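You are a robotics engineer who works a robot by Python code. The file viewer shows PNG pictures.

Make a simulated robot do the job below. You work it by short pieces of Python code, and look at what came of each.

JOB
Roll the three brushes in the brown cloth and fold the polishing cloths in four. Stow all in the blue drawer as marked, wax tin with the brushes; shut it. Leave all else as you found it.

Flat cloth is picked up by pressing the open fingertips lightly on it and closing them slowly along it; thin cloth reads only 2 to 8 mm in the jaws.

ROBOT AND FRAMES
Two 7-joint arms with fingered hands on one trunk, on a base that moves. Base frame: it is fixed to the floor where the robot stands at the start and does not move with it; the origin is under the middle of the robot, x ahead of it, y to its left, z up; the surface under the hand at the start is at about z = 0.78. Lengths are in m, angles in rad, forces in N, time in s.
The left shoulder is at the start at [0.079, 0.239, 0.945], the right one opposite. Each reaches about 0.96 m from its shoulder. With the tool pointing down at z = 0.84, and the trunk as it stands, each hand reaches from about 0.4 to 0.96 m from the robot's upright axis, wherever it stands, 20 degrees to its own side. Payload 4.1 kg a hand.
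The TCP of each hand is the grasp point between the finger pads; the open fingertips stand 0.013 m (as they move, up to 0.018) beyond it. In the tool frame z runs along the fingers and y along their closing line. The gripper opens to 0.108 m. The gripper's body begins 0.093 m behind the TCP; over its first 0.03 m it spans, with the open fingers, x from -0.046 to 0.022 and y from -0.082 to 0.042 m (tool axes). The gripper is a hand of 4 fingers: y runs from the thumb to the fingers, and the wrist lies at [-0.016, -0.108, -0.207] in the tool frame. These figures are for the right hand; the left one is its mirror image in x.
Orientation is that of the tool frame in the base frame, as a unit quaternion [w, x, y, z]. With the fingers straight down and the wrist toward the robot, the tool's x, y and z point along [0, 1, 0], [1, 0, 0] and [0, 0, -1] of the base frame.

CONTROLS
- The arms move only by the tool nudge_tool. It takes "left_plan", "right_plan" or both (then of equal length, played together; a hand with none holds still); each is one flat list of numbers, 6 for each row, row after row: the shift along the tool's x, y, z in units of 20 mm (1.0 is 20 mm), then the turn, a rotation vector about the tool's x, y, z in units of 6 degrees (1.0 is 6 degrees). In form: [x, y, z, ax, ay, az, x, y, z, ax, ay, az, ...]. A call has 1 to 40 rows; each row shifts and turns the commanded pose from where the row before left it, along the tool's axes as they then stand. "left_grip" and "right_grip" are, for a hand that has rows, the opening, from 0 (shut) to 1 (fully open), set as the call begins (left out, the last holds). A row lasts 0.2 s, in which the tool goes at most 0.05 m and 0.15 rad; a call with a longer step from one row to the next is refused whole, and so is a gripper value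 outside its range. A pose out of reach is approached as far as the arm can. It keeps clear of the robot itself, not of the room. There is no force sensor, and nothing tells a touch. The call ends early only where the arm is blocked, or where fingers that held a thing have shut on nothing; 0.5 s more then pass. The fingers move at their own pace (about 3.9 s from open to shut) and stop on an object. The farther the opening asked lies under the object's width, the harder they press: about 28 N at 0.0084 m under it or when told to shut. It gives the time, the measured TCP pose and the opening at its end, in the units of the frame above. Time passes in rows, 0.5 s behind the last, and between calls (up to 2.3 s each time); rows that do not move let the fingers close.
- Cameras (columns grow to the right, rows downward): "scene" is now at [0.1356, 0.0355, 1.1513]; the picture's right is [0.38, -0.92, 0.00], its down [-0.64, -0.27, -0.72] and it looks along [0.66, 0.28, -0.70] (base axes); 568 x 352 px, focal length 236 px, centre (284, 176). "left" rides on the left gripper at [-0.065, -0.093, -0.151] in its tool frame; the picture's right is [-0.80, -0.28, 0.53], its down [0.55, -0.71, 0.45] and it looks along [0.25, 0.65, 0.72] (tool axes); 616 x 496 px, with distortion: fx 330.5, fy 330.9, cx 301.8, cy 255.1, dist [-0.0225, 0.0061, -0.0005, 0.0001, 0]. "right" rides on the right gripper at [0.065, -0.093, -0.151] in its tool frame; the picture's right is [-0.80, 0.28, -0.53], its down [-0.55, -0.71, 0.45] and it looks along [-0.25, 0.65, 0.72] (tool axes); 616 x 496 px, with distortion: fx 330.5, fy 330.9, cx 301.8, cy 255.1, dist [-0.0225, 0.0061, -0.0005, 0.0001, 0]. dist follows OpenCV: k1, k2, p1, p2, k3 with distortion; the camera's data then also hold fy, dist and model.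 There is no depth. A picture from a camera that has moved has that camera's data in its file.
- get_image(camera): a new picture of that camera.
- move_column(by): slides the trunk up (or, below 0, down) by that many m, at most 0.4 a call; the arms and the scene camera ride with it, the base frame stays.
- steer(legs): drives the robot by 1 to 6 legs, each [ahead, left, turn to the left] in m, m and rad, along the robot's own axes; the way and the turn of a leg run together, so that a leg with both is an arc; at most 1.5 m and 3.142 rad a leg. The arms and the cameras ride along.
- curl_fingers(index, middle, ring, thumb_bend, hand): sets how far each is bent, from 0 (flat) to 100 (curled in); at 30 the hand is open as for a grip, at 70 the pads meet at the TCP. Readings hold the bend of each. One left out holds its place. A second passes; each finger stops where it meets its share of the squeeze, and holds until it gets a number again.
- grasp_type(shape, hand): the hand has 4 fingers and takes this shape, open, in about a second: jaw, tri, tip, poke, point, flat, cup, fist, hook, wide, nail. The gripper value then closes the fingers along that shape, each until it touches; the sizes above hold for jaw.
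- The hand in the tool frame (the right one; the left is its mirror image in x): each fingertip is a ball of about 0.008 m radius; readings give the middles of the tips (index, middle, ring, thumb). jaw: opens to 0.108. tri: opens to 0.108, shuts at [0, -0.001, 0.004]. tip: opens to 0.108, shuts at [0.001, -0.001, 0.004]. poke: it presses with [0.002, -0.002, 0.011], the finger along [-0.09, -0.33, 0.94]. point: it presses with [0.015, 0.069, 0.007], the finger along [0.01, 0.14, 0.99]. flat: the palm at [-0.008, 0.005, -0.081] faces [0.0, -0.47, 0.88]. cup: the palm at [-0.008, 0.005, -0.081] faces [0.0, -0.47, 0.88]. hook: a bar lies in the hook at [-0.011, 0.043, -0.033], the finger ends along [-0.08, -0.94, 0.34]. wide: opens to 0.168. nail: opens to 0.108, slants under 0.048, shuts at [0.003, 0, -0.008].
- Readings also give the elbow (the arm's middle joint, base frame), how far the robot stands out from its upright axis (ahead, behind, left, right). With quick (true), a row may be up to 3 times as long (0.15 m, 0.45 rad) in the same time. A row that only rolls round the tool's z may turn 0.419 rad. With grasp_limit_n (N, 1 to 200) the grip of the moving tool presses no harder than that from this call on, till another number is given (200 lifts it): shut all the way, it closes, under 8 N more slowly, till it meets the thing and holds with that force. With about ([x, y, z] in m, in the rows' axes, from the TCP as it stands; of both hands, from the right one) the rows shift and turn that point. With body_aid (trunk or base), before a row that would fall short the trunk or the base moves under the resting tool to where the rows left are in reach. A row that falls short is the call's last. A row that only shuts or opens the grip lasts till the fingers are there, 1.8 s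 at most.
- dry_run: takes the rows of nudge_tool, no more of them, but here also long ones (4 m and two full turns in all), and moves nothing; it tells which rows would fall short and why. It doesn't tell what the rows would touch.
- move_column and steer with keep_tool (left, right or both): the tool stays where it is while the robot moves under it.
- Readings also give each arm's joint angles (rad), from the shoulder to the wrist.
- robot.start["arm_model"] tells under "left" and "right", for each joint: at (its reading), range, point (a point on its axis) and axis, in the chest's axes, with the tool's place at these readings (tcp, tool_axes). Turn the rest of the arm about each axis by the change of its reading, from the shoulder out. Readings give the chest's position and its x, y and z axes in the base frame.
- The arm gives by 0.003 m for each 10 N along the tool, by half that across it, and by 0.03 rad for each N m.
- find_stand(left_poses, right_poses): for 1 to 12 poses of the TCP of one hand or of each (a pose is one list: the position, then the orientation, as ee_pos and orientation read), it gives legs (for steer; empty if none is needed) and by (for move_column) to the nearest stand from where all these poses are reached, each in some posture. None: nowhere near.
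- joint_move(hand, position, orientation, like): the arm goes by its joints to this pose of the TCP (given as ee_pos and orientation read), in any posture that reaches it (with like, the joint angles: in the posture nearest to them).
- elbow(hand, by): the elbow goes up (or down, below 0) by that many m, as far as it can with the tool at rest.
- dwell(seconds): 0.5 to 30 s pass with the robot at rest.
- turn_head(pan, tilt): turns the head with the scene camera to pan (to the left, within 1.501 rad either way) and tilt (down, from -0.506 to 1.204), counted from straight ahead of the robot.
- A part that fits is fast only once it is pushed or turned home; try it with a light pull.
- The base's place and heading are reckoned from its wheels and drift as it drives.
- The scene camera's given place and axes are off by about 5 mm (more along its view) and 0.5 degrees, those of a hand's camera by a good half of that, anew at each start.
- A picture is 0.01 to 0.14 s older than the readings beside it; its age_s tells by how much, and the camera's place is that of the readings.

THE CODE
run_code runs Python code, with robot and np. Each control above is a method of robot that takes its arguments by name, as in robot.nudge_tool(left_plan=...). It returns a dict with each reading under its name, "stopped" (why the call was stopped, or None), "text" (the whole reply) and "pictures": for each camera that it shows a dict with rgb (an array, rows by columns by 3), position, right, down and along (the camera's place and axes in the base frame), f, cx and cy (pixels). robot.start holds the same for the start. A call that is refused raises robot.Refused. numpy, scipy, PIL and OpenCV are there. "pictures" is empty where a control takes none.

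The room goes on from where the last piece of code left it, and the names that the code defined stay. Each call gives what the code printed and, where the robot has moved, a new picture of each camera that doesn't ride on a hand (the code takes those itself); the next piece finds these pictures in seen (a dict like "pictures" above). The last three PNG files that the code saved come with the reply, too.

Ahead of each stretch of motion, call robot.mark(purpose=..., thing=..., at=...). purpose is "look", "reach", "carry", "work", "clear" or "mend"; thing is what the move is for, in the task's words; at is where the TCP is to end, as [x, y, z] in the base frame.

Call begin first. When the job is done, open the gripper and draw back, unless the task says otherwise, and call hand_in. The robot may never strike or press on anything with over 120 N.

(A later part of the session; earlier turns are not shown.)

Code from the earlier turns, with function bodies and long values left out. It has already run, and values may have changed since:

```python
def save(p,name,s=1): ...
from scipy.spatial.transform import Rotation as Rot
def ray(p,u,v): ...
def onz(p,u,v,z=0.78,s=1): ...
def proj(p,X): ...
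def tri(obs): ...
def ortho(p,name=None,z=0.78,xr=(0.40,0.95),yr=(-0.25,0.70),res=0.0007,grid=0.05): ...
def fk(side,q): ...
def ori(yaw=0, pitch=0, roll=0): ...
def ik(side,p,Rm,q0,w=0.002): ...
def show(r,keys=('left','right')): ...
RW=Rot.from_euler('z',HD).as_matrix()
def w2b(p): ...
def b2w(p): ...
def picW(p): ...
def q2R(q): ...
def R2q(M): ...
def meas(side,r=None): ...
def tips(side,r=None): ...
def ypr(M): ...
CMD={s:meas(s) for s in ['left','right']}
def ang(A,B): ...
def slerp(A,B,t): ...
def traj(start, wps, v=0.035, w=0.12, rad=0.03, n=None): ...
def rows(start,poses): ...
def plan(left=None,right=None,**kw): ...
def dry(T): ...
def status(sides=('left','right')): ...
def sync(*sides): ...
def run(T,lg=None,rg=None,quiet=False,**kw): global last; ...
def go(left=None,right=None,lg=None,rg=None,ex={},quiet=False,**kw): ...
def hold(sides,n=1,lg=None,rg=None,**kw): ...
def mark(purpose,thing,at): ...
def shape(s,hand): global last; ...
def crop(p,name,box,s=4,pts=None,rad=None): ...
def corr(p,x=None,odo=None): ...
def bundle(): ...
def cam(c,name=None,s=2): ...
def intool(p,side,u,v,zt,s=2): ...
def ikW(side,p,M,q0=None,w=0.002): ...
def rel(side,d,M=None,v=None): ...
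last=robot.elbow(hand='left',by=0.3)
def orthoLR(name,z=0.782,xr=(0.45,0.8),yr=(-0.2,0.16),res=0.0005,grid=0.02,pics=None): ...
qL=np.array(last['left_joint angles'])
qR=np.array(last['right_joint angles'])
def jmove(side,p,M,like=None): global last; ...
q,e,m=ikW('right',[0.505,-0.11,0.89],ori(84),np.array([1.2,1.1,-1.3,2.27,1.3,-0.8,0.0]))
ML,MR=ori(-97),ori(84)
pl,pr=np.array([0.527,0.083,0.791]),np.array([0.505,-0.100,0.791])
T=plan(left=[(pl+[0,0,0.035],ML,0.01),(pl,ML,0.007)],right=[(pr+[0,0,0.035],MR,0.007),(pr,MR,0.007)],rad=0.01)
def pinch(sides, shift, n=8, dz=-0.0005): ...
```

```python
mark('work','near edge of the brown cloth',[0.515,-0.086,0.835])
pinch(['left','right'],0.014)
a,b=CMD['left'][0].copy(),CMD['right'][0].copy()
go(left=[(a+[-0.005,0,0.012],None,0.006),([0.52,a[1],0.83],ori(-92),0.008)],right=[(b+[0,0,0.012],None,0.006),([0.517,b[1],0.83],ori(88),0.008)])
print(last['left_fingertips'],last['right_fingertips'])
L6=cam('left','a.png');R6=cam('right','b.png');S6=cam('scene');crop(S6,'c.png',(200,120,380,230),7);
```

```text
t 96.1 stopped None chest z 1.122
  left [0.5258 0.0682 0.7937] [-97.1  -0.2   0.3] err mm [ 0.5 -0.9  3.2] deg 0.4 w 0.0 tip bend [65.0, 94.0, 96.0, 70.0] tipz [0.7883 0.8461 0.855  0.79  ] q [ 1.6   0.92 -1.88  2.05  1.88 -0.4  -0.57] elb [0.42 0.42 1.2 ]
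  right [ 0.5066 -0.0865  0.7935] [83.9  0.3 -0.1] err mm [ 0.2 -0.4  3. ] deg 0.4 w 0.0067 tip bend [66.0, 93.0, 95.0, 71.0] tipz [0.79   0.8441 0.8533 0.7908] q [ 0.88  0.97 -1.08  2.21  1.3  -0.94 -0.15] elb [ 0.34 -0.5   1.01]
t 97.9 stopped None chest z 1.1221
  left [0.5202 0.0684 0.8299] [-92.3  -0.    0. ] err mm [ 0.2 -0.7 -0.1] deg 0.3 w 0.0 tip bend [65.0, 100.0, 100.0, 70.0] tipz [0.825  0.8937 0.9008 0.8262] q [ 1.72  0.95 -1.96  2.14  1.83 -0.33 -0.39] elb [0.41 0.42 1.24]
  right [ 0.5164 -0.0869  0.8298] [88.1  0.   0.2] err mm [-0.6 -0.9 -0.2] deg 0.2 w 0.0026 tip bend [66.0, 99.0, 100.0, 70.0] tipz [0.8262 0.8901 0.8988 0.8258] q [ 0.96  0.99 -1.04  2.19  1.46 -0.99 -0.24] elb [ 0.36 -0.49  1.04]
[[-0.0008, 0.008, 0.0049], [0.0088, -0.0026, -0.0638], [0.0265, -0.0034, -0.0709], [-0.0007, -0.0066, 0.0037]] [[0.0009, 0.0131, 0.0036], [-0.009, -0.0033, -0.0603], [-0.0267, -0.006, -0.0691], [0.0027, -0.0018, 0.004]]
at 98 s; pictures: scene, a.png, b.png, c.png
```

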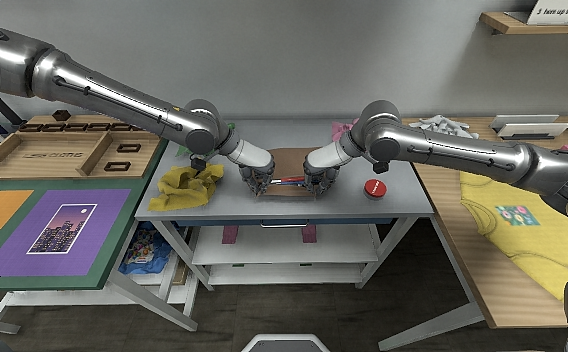

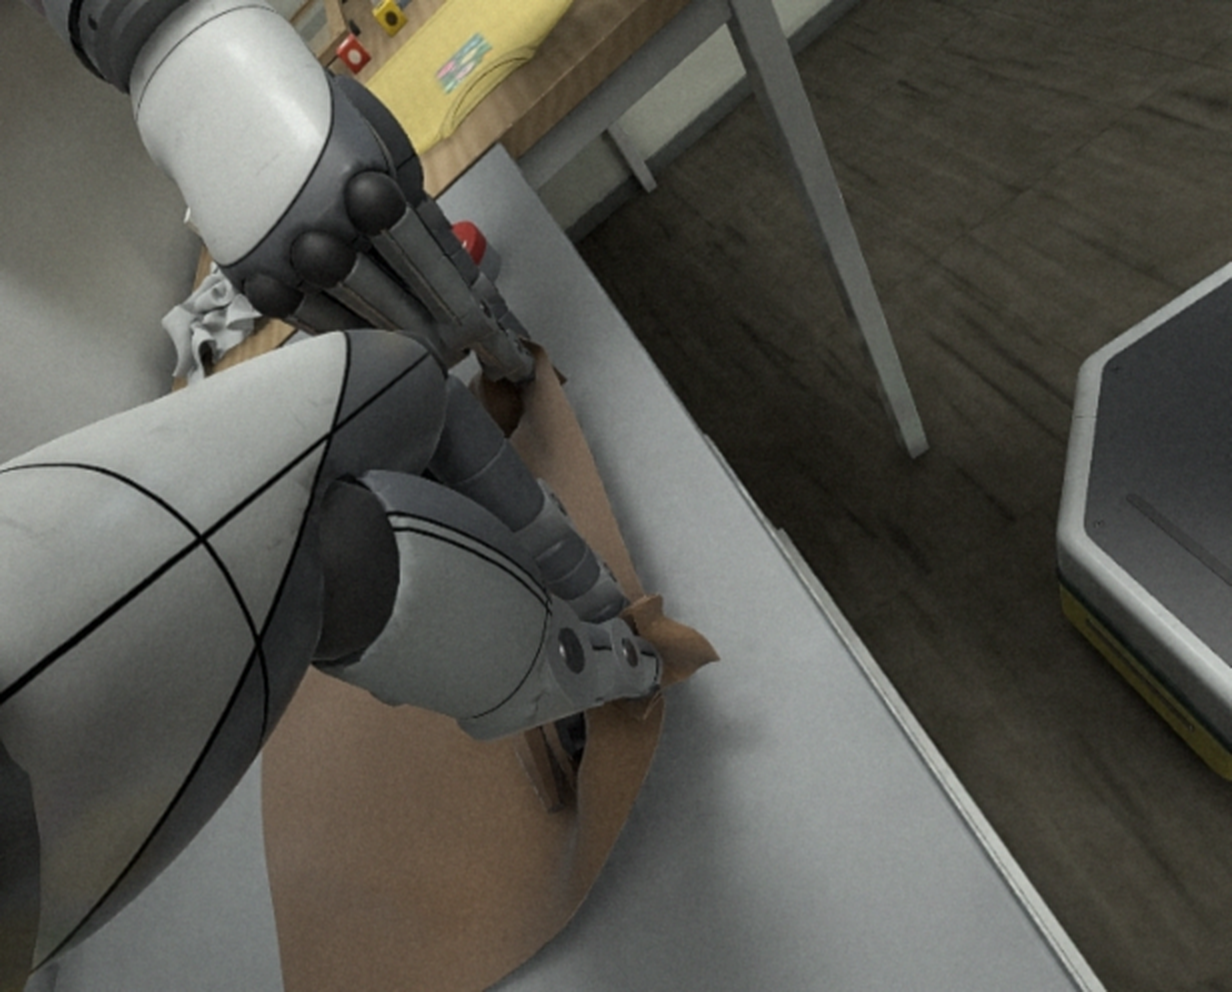

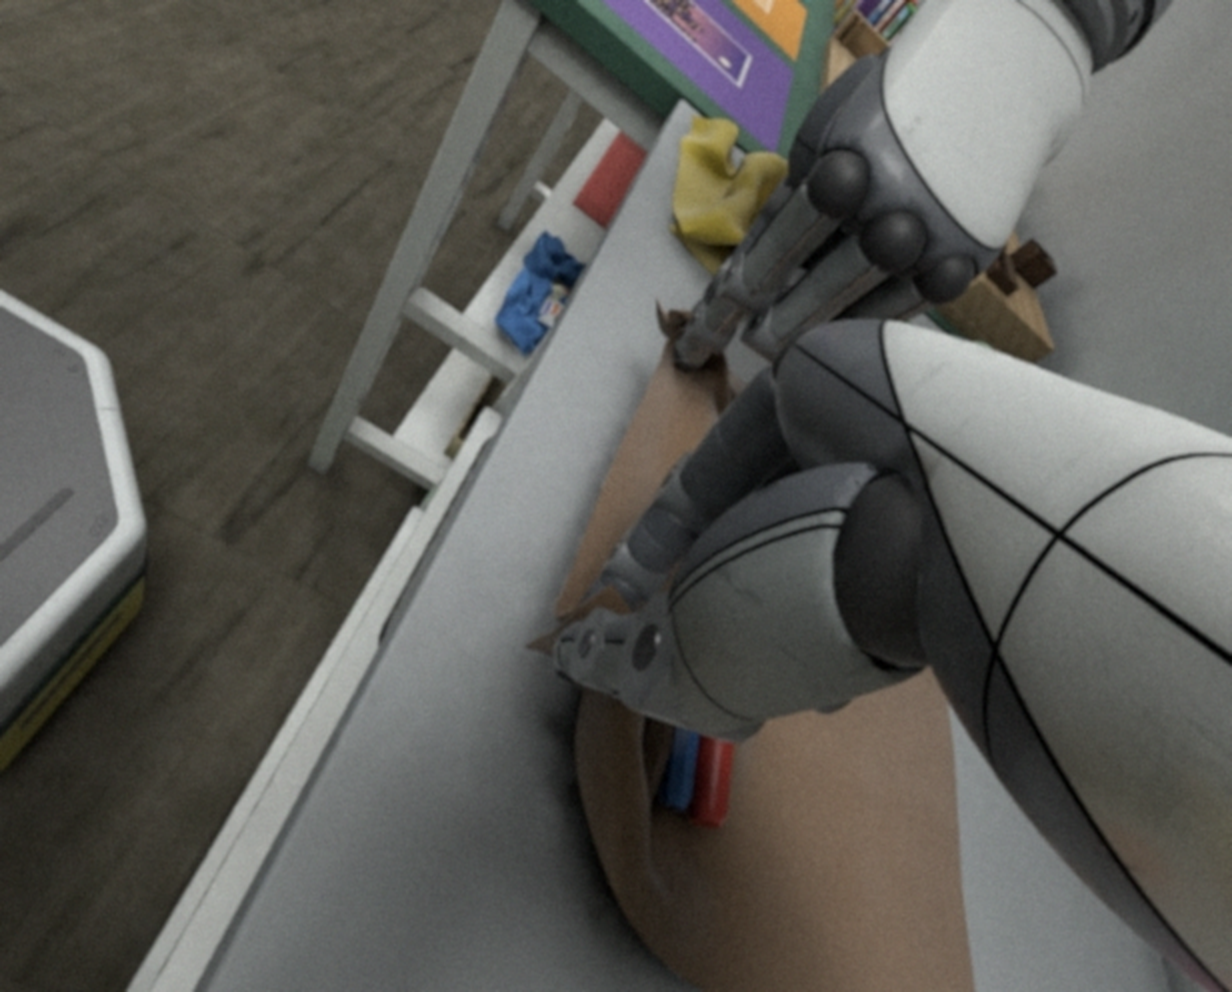

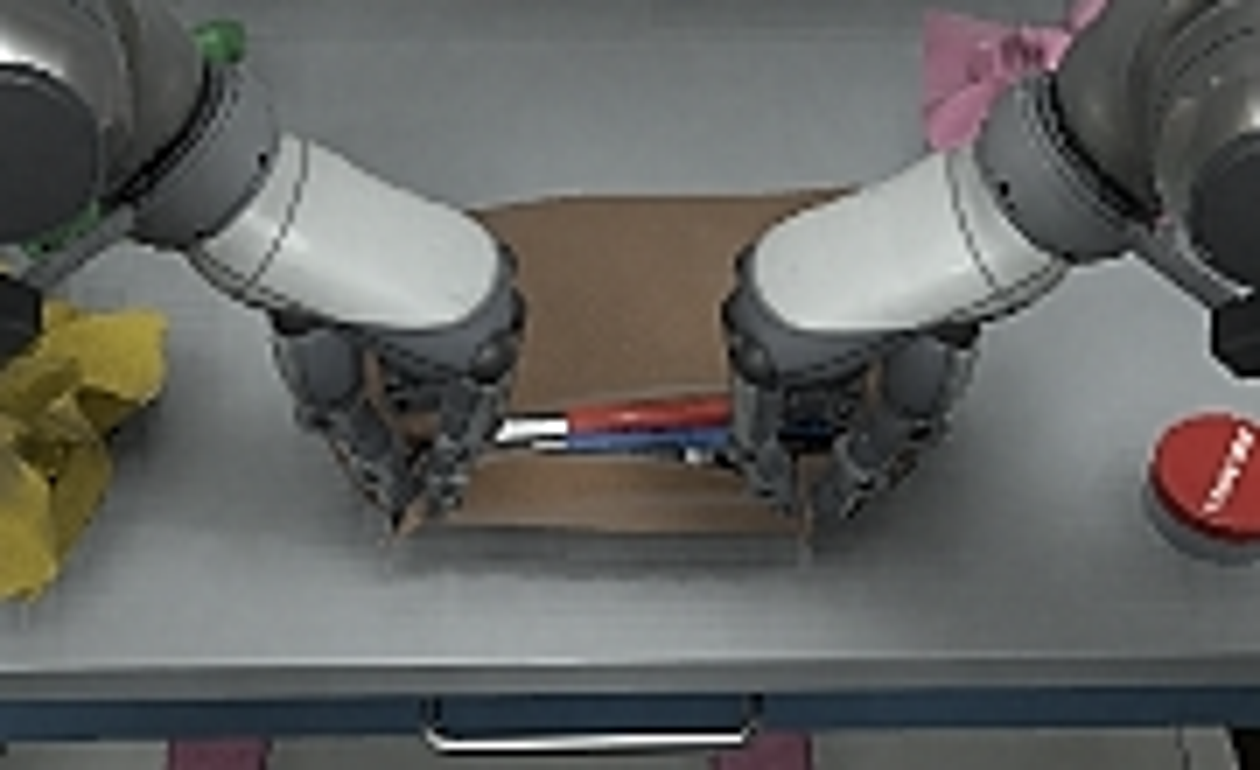

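```python
zc=0.7885
print('right ends',onz(R6,710,815,zc,2),onz(R6,677,800,zc,2),'left ends',onz(L6,553,808,zc,2),onz(L6,573,790,zc,2),onz(L6,574,745,zc,2))
ortho(S6,'o1.png',z=zc,xr=(0.46,0.8),yr=(-0.2,0.18),res=0.0004,grid=0.02)
def tilt(M,th): return Rot.from_euler('y',th,degrees=True).as_matrix()@M
yl,yr_=CMD['left'][0][1],CMD['right'][0][1]
def both(pts):
    return dict(left=[([x,yl,z],tilt(ori(-90),th),v) for x,z,th,v in pts],right=[([x,yr_,z],tilt(ori(90),th),v) for x,z,th,v in pts])
for th in [35,45,55]:
    T=plan(**both([(0.55,0.845,th*0.4,0.012),(0.59,0.835,th*0.8,0.012),(0.625,0.805,th,0.012)]));dry(T)
```

```text
right ends [ 0.59202303 -0.09860621  0.7885    ] [ 0.57792004 -0.09920876  0.7885    ] left ends [0.57859742 0.08337723 0.7885    ] [0.56948647 0.08174574 0.7885    ] [0.56416023 0.06852368 0.7885    ]
DRY 11 rows: every row is in reach
left fingertips at the last pose, as now bent (base frame): [[0.701, 0.314, 0.801], [0.748, 0.329, 0.851], [0.767, 0.332, 0.847], [0.701, 0.329, 0.802]]
right fingertips at the last pose, as now bent (base frame): [[0.713, 0.181, 0.802], [0.761, 0.168, 0.851], [0.78, 0.169, 0.848], [0.714, 0.166, 0.804]]
DRY 11 rows: every row is in reach
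left fingertips at the last pose, as now bent (base frame): [[0.701, 0.314, 0.802], [0.755, 0.33, 0.843], [0.773, 0.332, 0.835], [0.7, 0.329, 0.802]]
right fingertips at the last pose, as now bent (base frame): [[0.713, 0.18, 0.803], [0.768, 0.169, 0.843], [0.787, 0.17, 0.836], [0.714, 0.166, 0.804]]
DRY 11 rows: left hand would fall short: row 10, 11 (row 10: the arm is stretched; short by 0.004 m and 0.017 rad; the last pose is in reach with the trunk moved by -0.1 m; with body_aid the robot looks for a place from which the rows are in reach)
right hand would fall short: row 11 (row 11: joint 6 at its end (1 is at the shoulder); short by 0.012 m and 0.052 rad; the last pose is in reach with the trunk moved by -0.1 m; with body_aid the robot looks for a place from which the rows are in reach)
left fingertips at the last pose, as now bent (base frame): [[0.7, 0.314, 0.803], [0.761, 0.33, 0.833], [0.777, 0.333, 0.823], [0.7, 0.329, 0.803]]
right fingertips at the last pose, as now bent (base frame): [[0.713, 0.18, 0.804], [0.774, 0.17, 0.834], [0.791, 0.17, 0.824], [0.714, 0.165, 0.805]]
at 98 s; pictures: scene, o1.png
```

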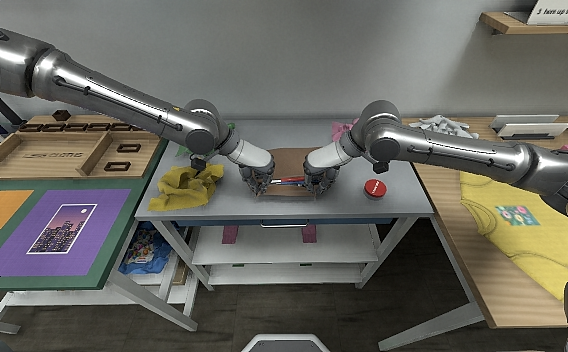

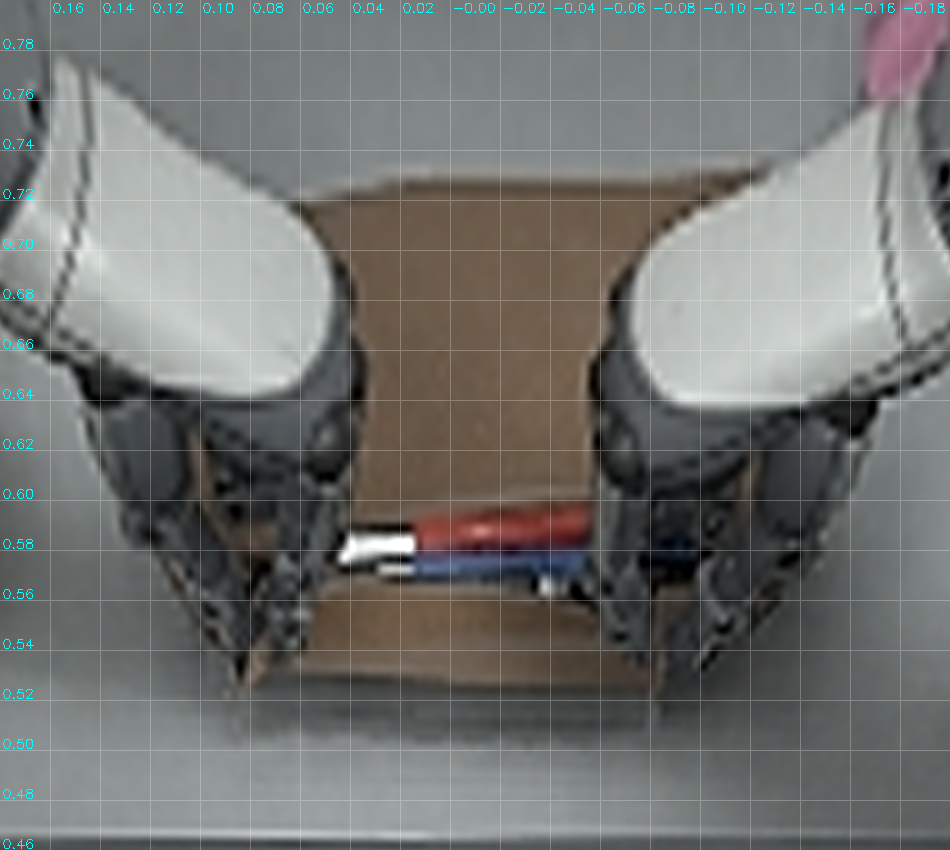

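```python
mark('work','brown cloth over the brushes',[0.605,-0.086,0.815])
T=plan(**both([(0.545,0.845,15,0.01),(0.585,0.835,33,0.01),(0.607,0.813,42,0.008)]),w=0.08,rad=0.02);run(T)
L6=cam('left','a.png');R6=cam('right','b.png');S6=cam('scene');crop(S6,'c.png',(200,120,380,230),7);
```

```text
t 101.3 stopped None chest z 1.1186
  left [0.6075 0.0685 0.8125] [-89.9   0.1 -41.8] err mm [ 0.5 -0.6 -0.5] deg 0.3 w 0.0 tip bend [65.0, 100.0, 100.0, 70.0] tipz [0.8097 0.8542 0.8477 0.8102] q [ 1.36  0.54 -1.41  0.96  2.51 -1.48 -0.8 ] elb [0.47 0.32 1.08]
  right [ 0.6073 -0.0867  0.8129] [90.1 -0.2 42.1] err mm [ 0.3 -0.6 -0.1] deg 0.3 w 0.0026 tip bend [66.0, 100.0, 100.0, 70.0] tipz [0.8108 0.8536 0.8479 0.8118] q [ 1.17  0.54 -0.99  1.02  2.15 -1.64 -0.65] elb [ 0.45 -0.33  1.03]
at 101 s; pictures: scene, a.png, b.png, c.png
```

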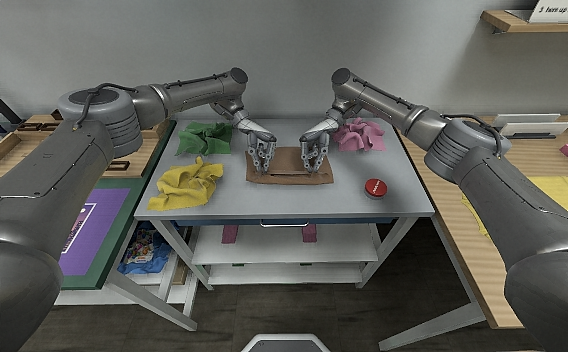

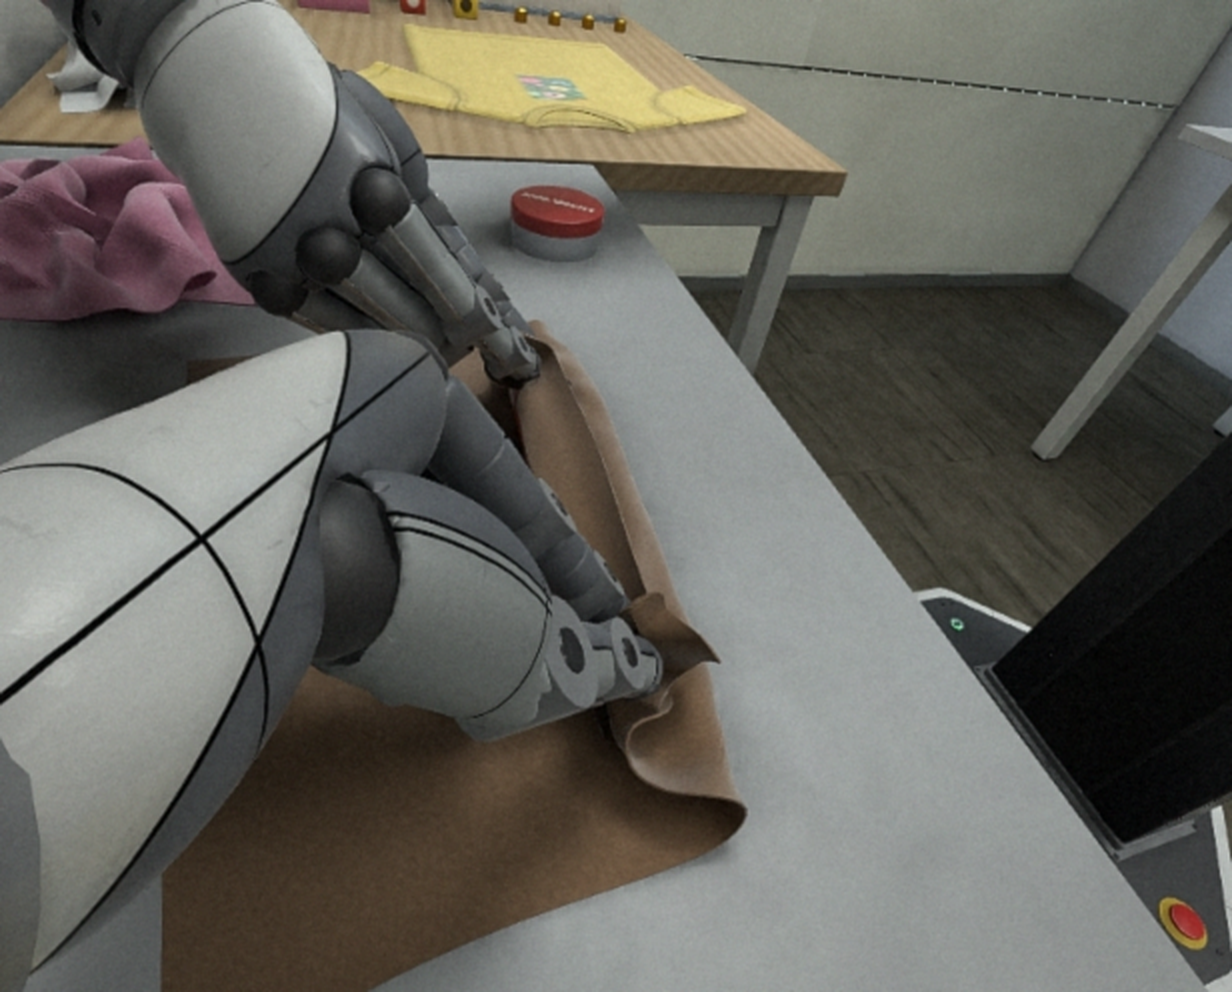

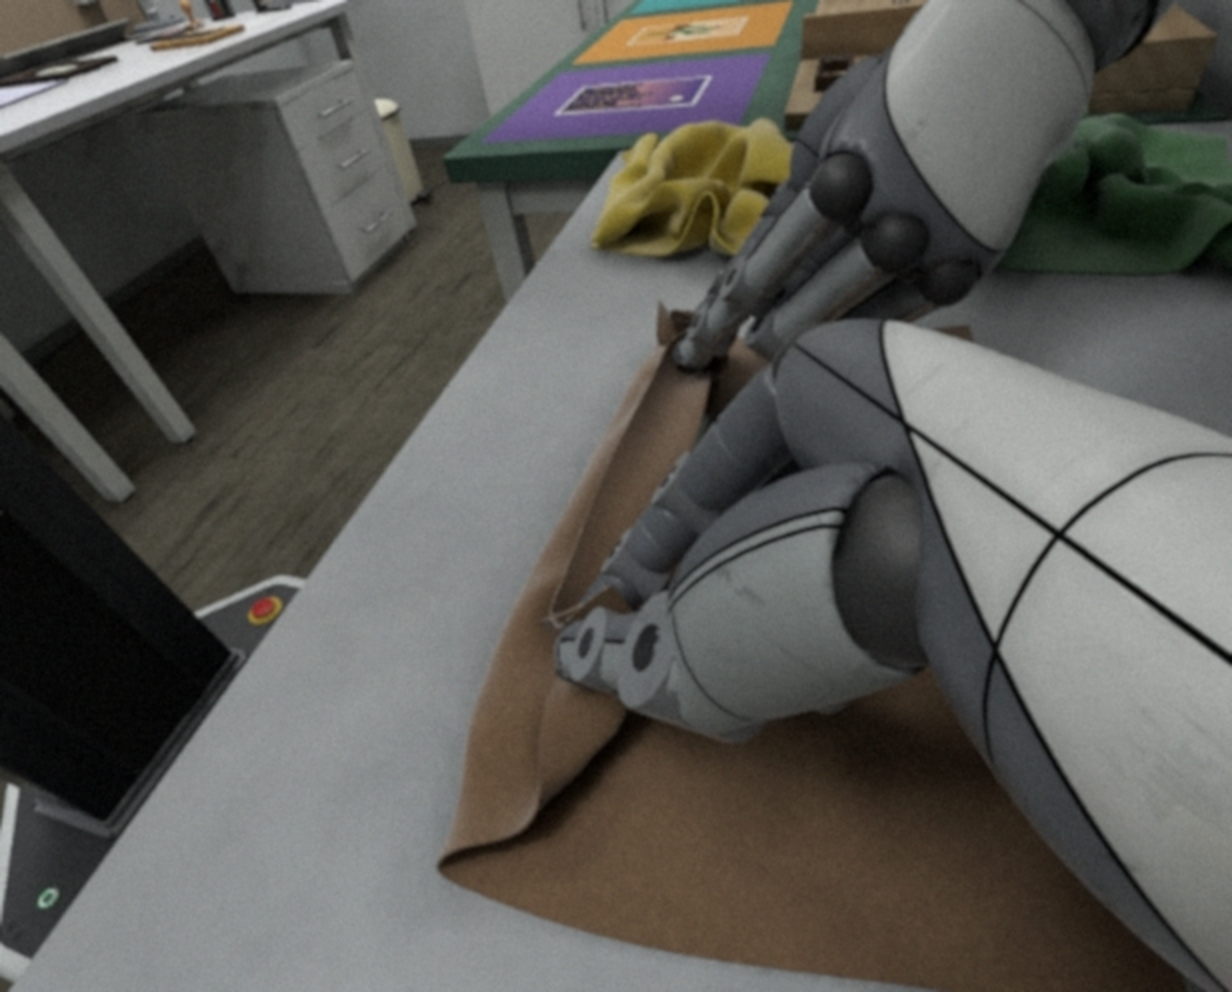

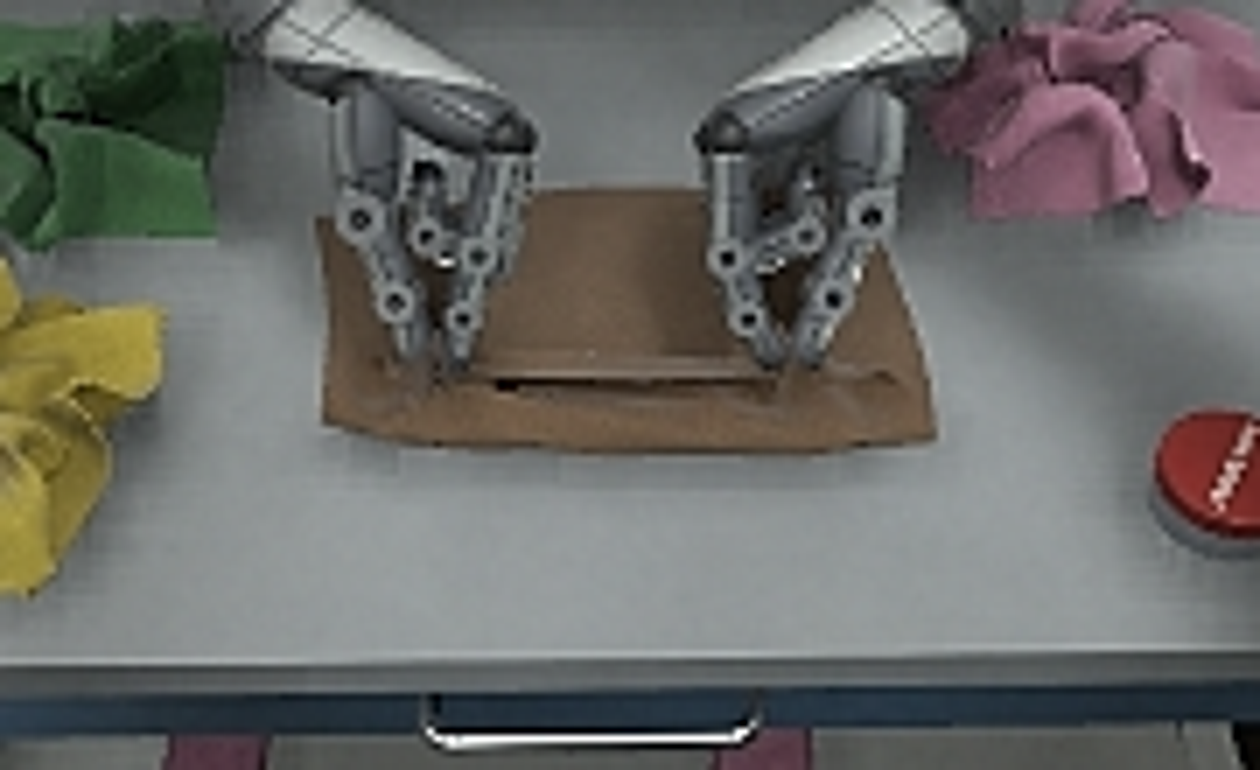

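```python
def sc(u,v,z,box=(200,120),s=7,p=None): return onz(p or S6,box[0]+(u+0.5)/s-0.5,box[1]+(v+0.5)/s-0.5,z).round(4)
print('rear',sc(620,450,0.786),'far',sc(620,188,0.782))
T=plan(**both([(0.625,0.81,42,0.006),(0.638,0.80,40,0.006)]),w=0.08,rad=0.01);dry(T);run(T)
L6=cam('left','a.png');R6=cam('right','b.png');S6=cam('scene');crop(S6,'c.png',(200,120,380,230),7);
```

```text
rear [ 0.5687 -0.0079  0.786 ] far [ 0.737 -0.011  0.782]
DRY 6 rows: every row is in reach
left fingertips at the last pose, as now bent (base frame): [[0.714, 0.316, 0.796], [0.764, 0.331, 0.842], [0.783, 0.333, 0.837], [0.713, 0.33, 0.797]]
right fingertips at the last pose, as now bent (base frame): [[0.726, 0.182, 0.797], [0.778, 0.17, 0.842], [0.797, 0.17, 0.837], [0.727, 0.167, 0.799]]
t 103.7 stopped None chest z 1.124
  left [0.6396 0.0685 0.799 ] [-90.4  -0.2 -39.9] err mm [ 1.6 -0.6 -1. ] deg 0.4 w 0.0 tip bend [65.0, 100.0, 100.0, 70.0] tipz [0.796  0.8423 0.8364 0.7966] q [ 1.35  0.38 -1.32  0.64  2.39 -1.61 -0.91] elb [0.47 0.26 1.07]
  right [ 0.6383 -0.0864  0.7997] [89.9  0.  40. ] err mm [ 0.3 -0.3 -0.3] deg 0.1 w 0.0026 tip bend [66.0, 100.0, 100.0, 70.0] tipz [0.7975 0.8422 0.8371 0.7984] q [ 1.22  0.42 -0.98  0.74  2.1  -1.7  -0.81] elb [ 0.46 -0.29  1.03]
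at 104 s; pictures: scene, a.png, b.png, c.png
```

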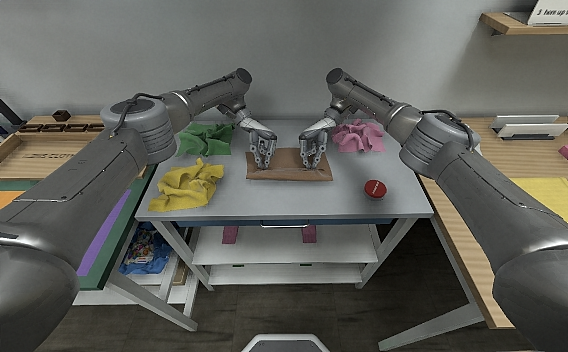

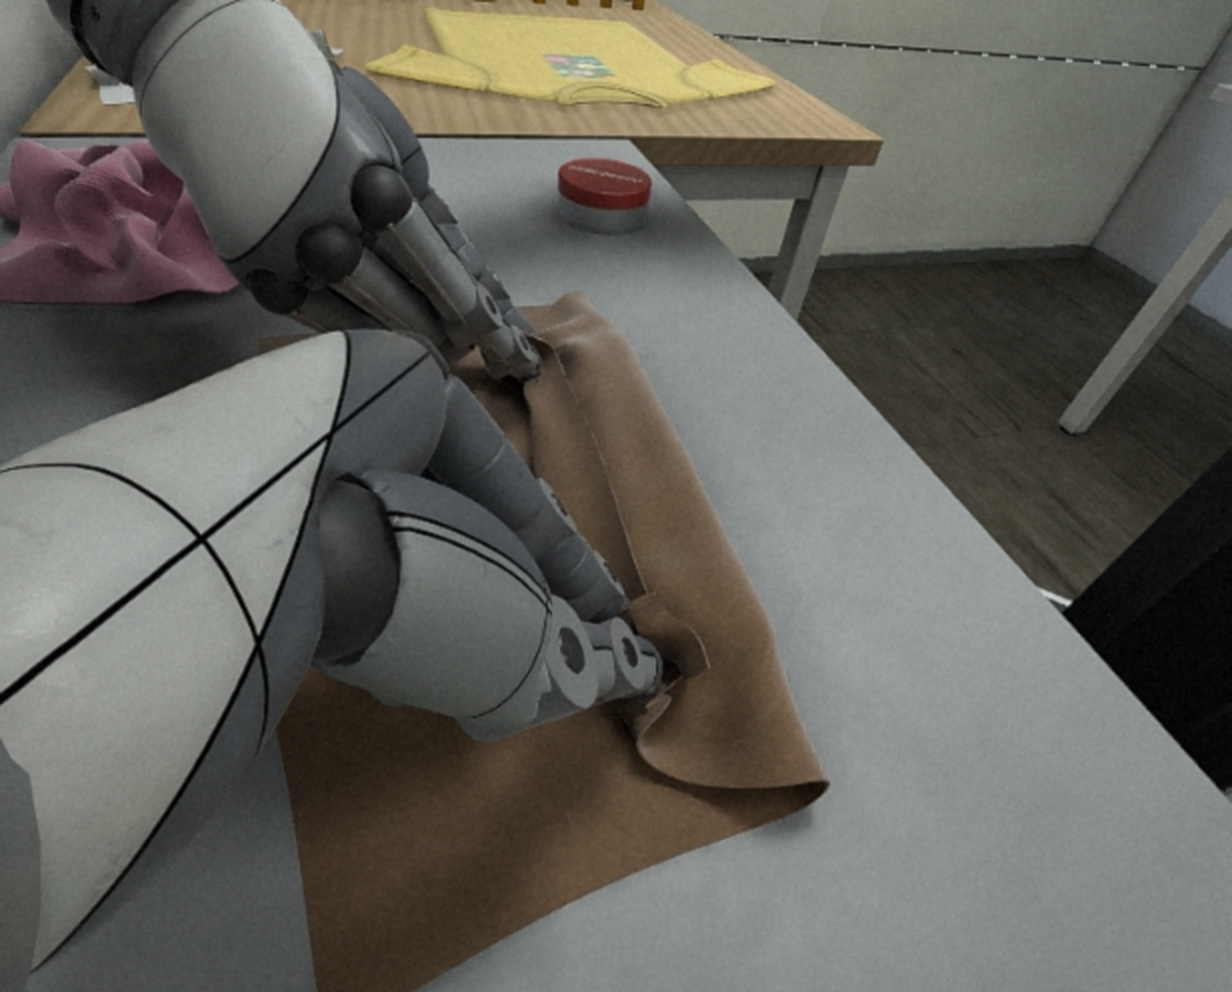

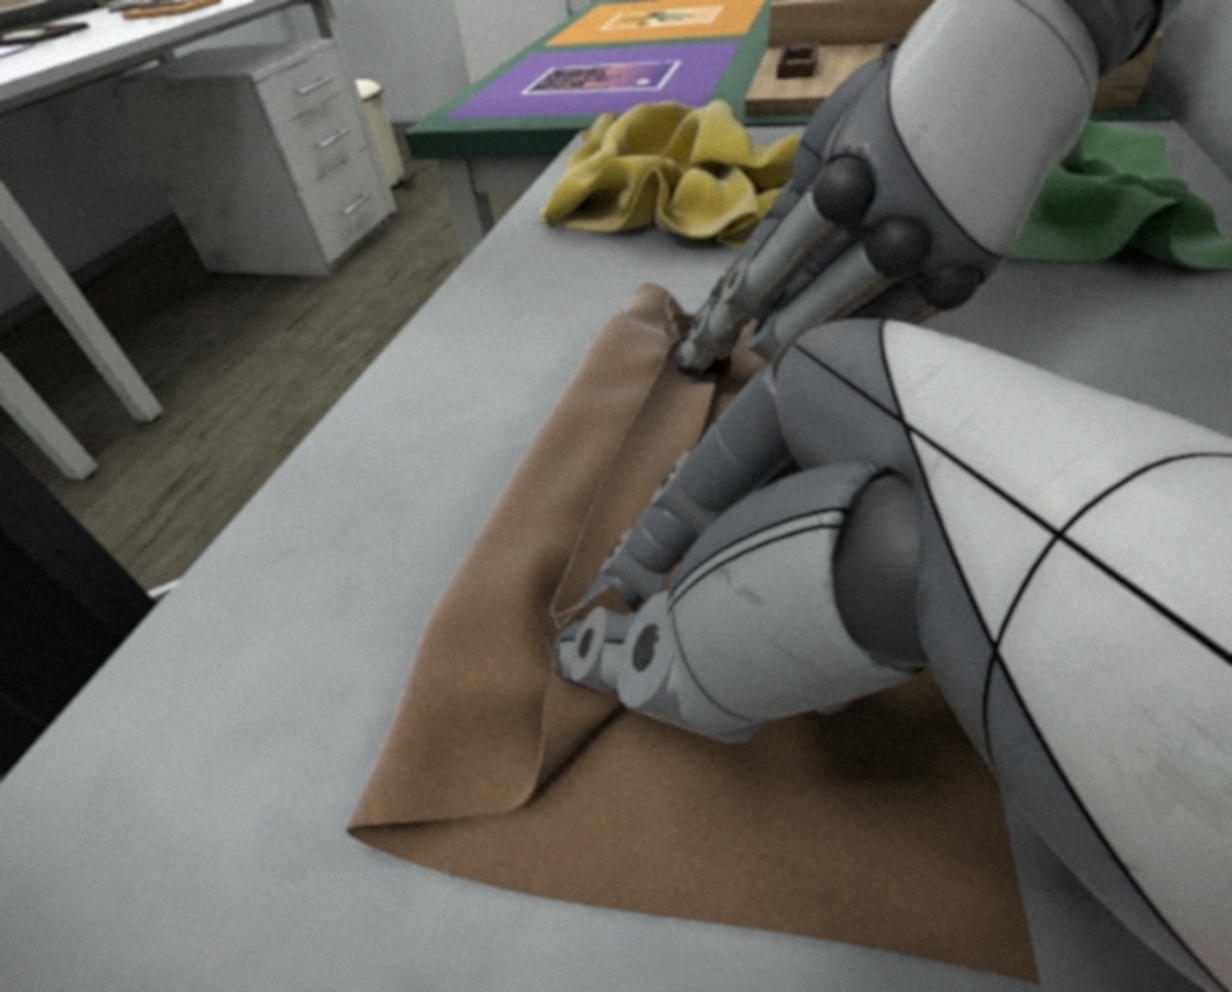

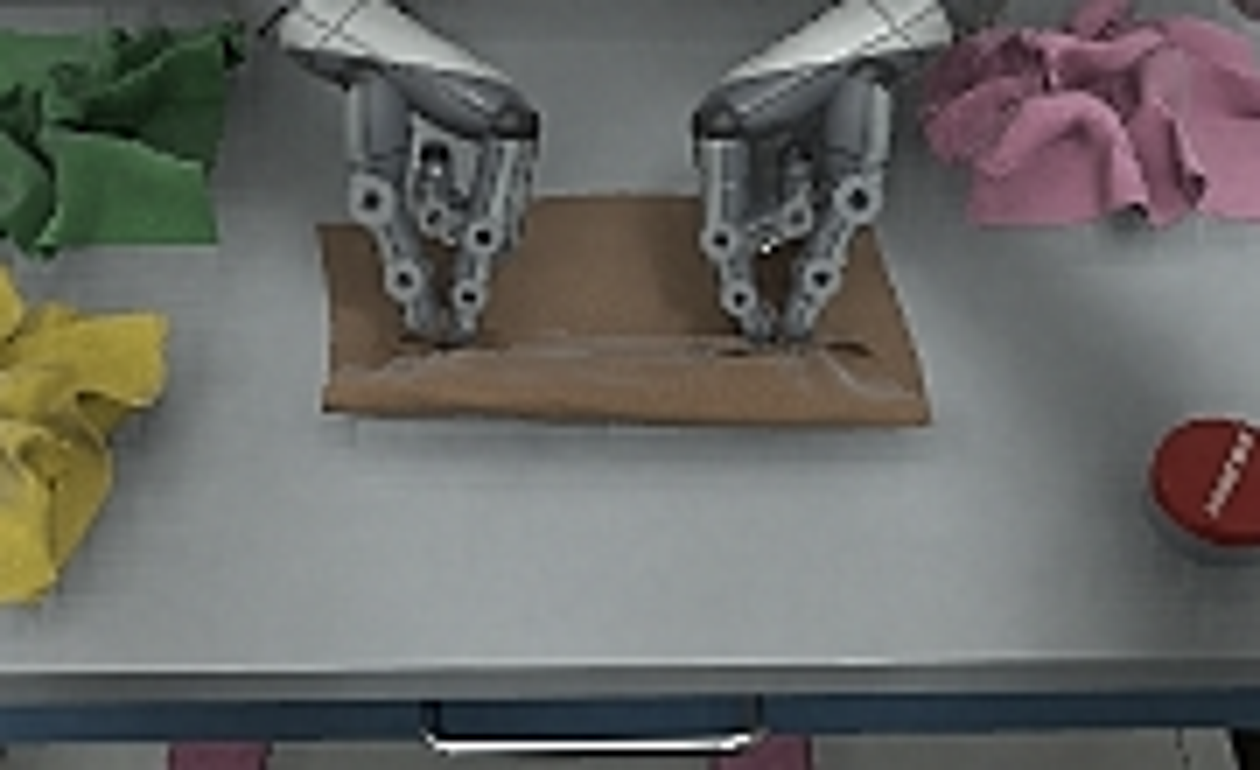

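```python
print('rear',sc(620,423,0.786),'far',sc(620,195,0.782))
mark('clear','brown cloth',[0.64,-0.10,0.86])
hold(['left','right'],4,lg=0.25,rg=0.25,quiet=True)
T=plan(left=[([0.652,yl+0.003,0.812],tilt(ori(-90),33),0.008),([0.65,0.10,0.865],tilt(ori(-60),10),0.02)],right=[([0.652,yr_-0.003,0.812],tilt(ori(90),33),0.008),([0.65,-0.12,0.865],tilt(ori(60),10),0.02)],rad=0.02);dry(T);run(T)
L6=cam('left','a.png');R6=cam('right','b.png');S6=cam('scene');crop(S6,'c.png',(200,120,380,230),7);
```

```text
rear [ 0.588  -0.0084  0.786 ] far [ 0.7378 -0.0112  0.782 ]
DRY 9 rows: every row is in reach
left fingertips at the last pose, as now bent (base frame): [[0.737, 0.338, 0.859], [0.74, 0.364, 0.914], [0.754, 0.378, 0.92], [0.714, 0.374, 0.863]]
right fingertips at the last pose, as now bent (base frame): [[0.753, 0.155, 0.859], [0.76, 0.129, 0.914], [0.776, 0.118, 0.921], [0.736, 0.116, 0.864]]
t 109.5 stopped None chest z 1.1213
  left [0.6489 0.0998 0.8646] [-60.5  -5.1  -8.6] err mm [-1.1 -0.2 -0.4] deg 0.2 w 0.0262 tip bend [60.0, 93.0, 95.0, 61.0] tipz [0.8586 0.9136 0.9203 0.8634] q [ 1.71  0.92 -1.85  1.78  1.98 -0.53 -0.06] elb [0.42 0.41 1.24]
  right [ 0.6488 -0.121   0.8656] [60.4 -5.2  9. ] err mm [-1.2 -1.   0.6] deg 0.3 w 0.0288 tip bend [59.0, 93.0, 95.0, 59.0] tipz [0.86   0.9145 0.9208 0.8652] q [ 1.19  0.95 -1.13  1.79  1.61 -1.    0.02] elb [ 0.4  -0.46  1.1 ]
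at 109 s; pictures: scene, a.png, b.png, c.png
```

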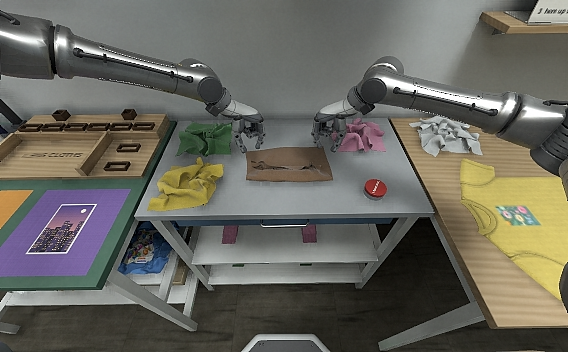

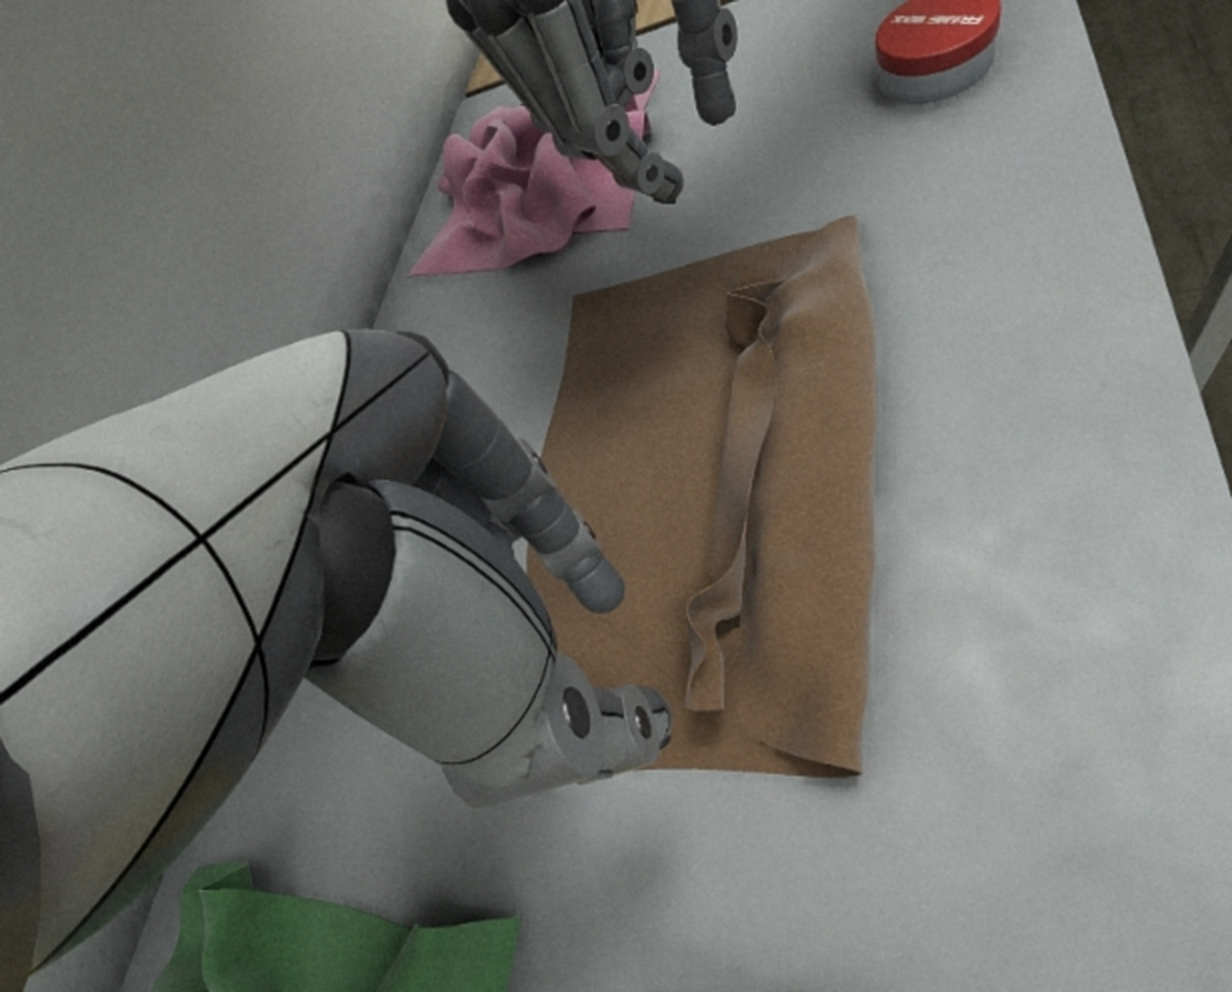

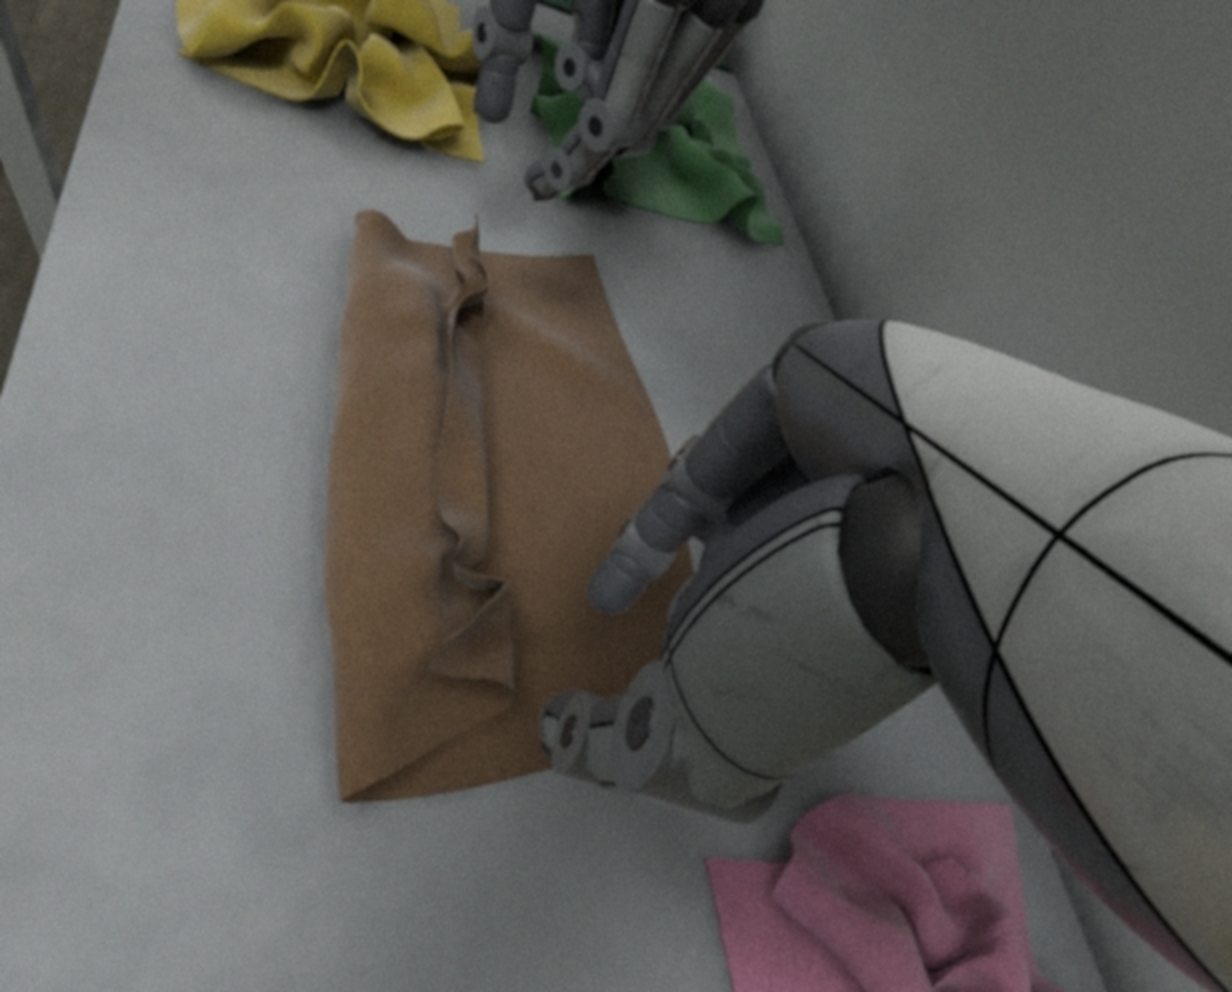

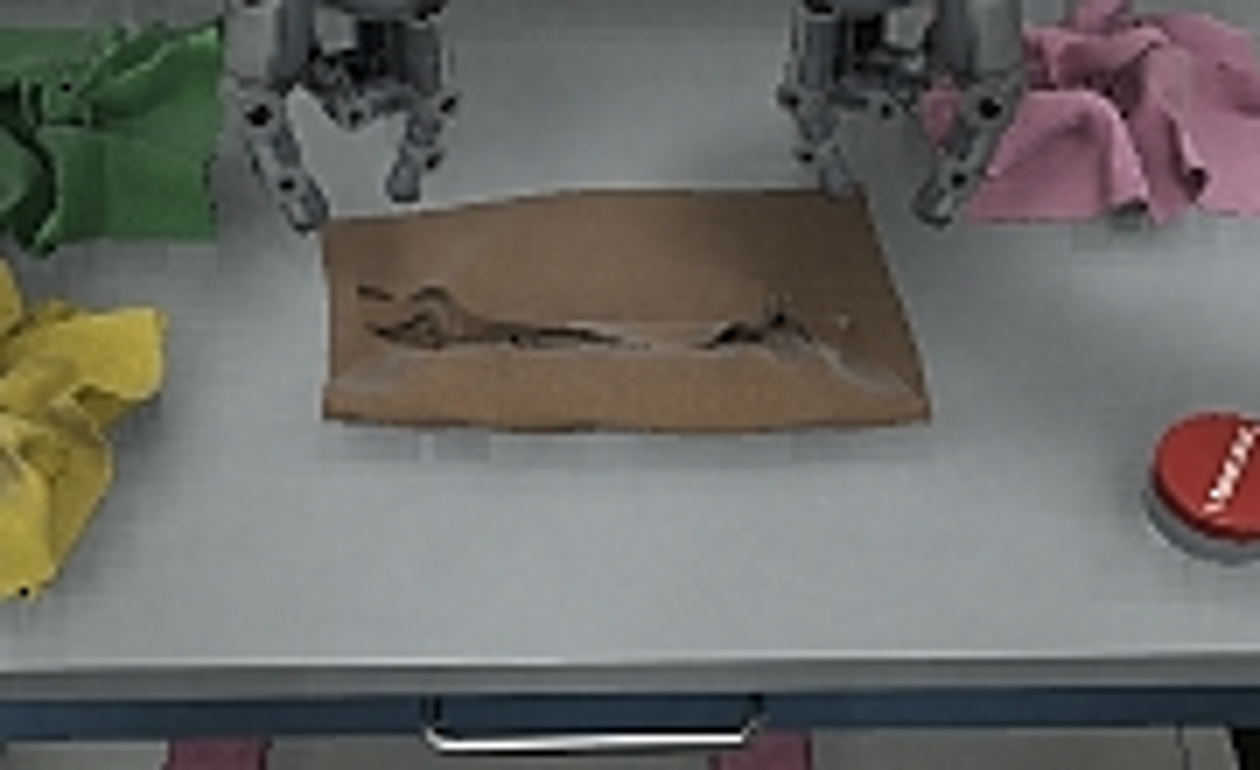

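```python
orthoLR('o1.png',z=0.782,xr=(0.55,0.77),yr=(-0.18,0.16),res=0.0004);orthoLR('o2.png',z=0.797,xr=(0.55,0.77),yr=(-0.18,0.16),res=0.0004)
print('corner L',tri([(L6,722,710,2),(R6,477,215,2)]),'rear L',tri([(L6,860,772,2),(R6,366,210,2)]),'rear R',tri([(L6,853,216,2),(R6,343,798,2)]))
```

```text
corner L (array([0.6365, 0.1059, 0.8127]), [0.006, 0.006]) rear L (array([0.5916, 0.1187, 0.7933]), [0.0019, 0.0019]) rear R (array([ 0.5883, -0.1439,  0.7844]), [0.0003, 0.0003])
at 109 s; pictures: o1.png, o2.png
```

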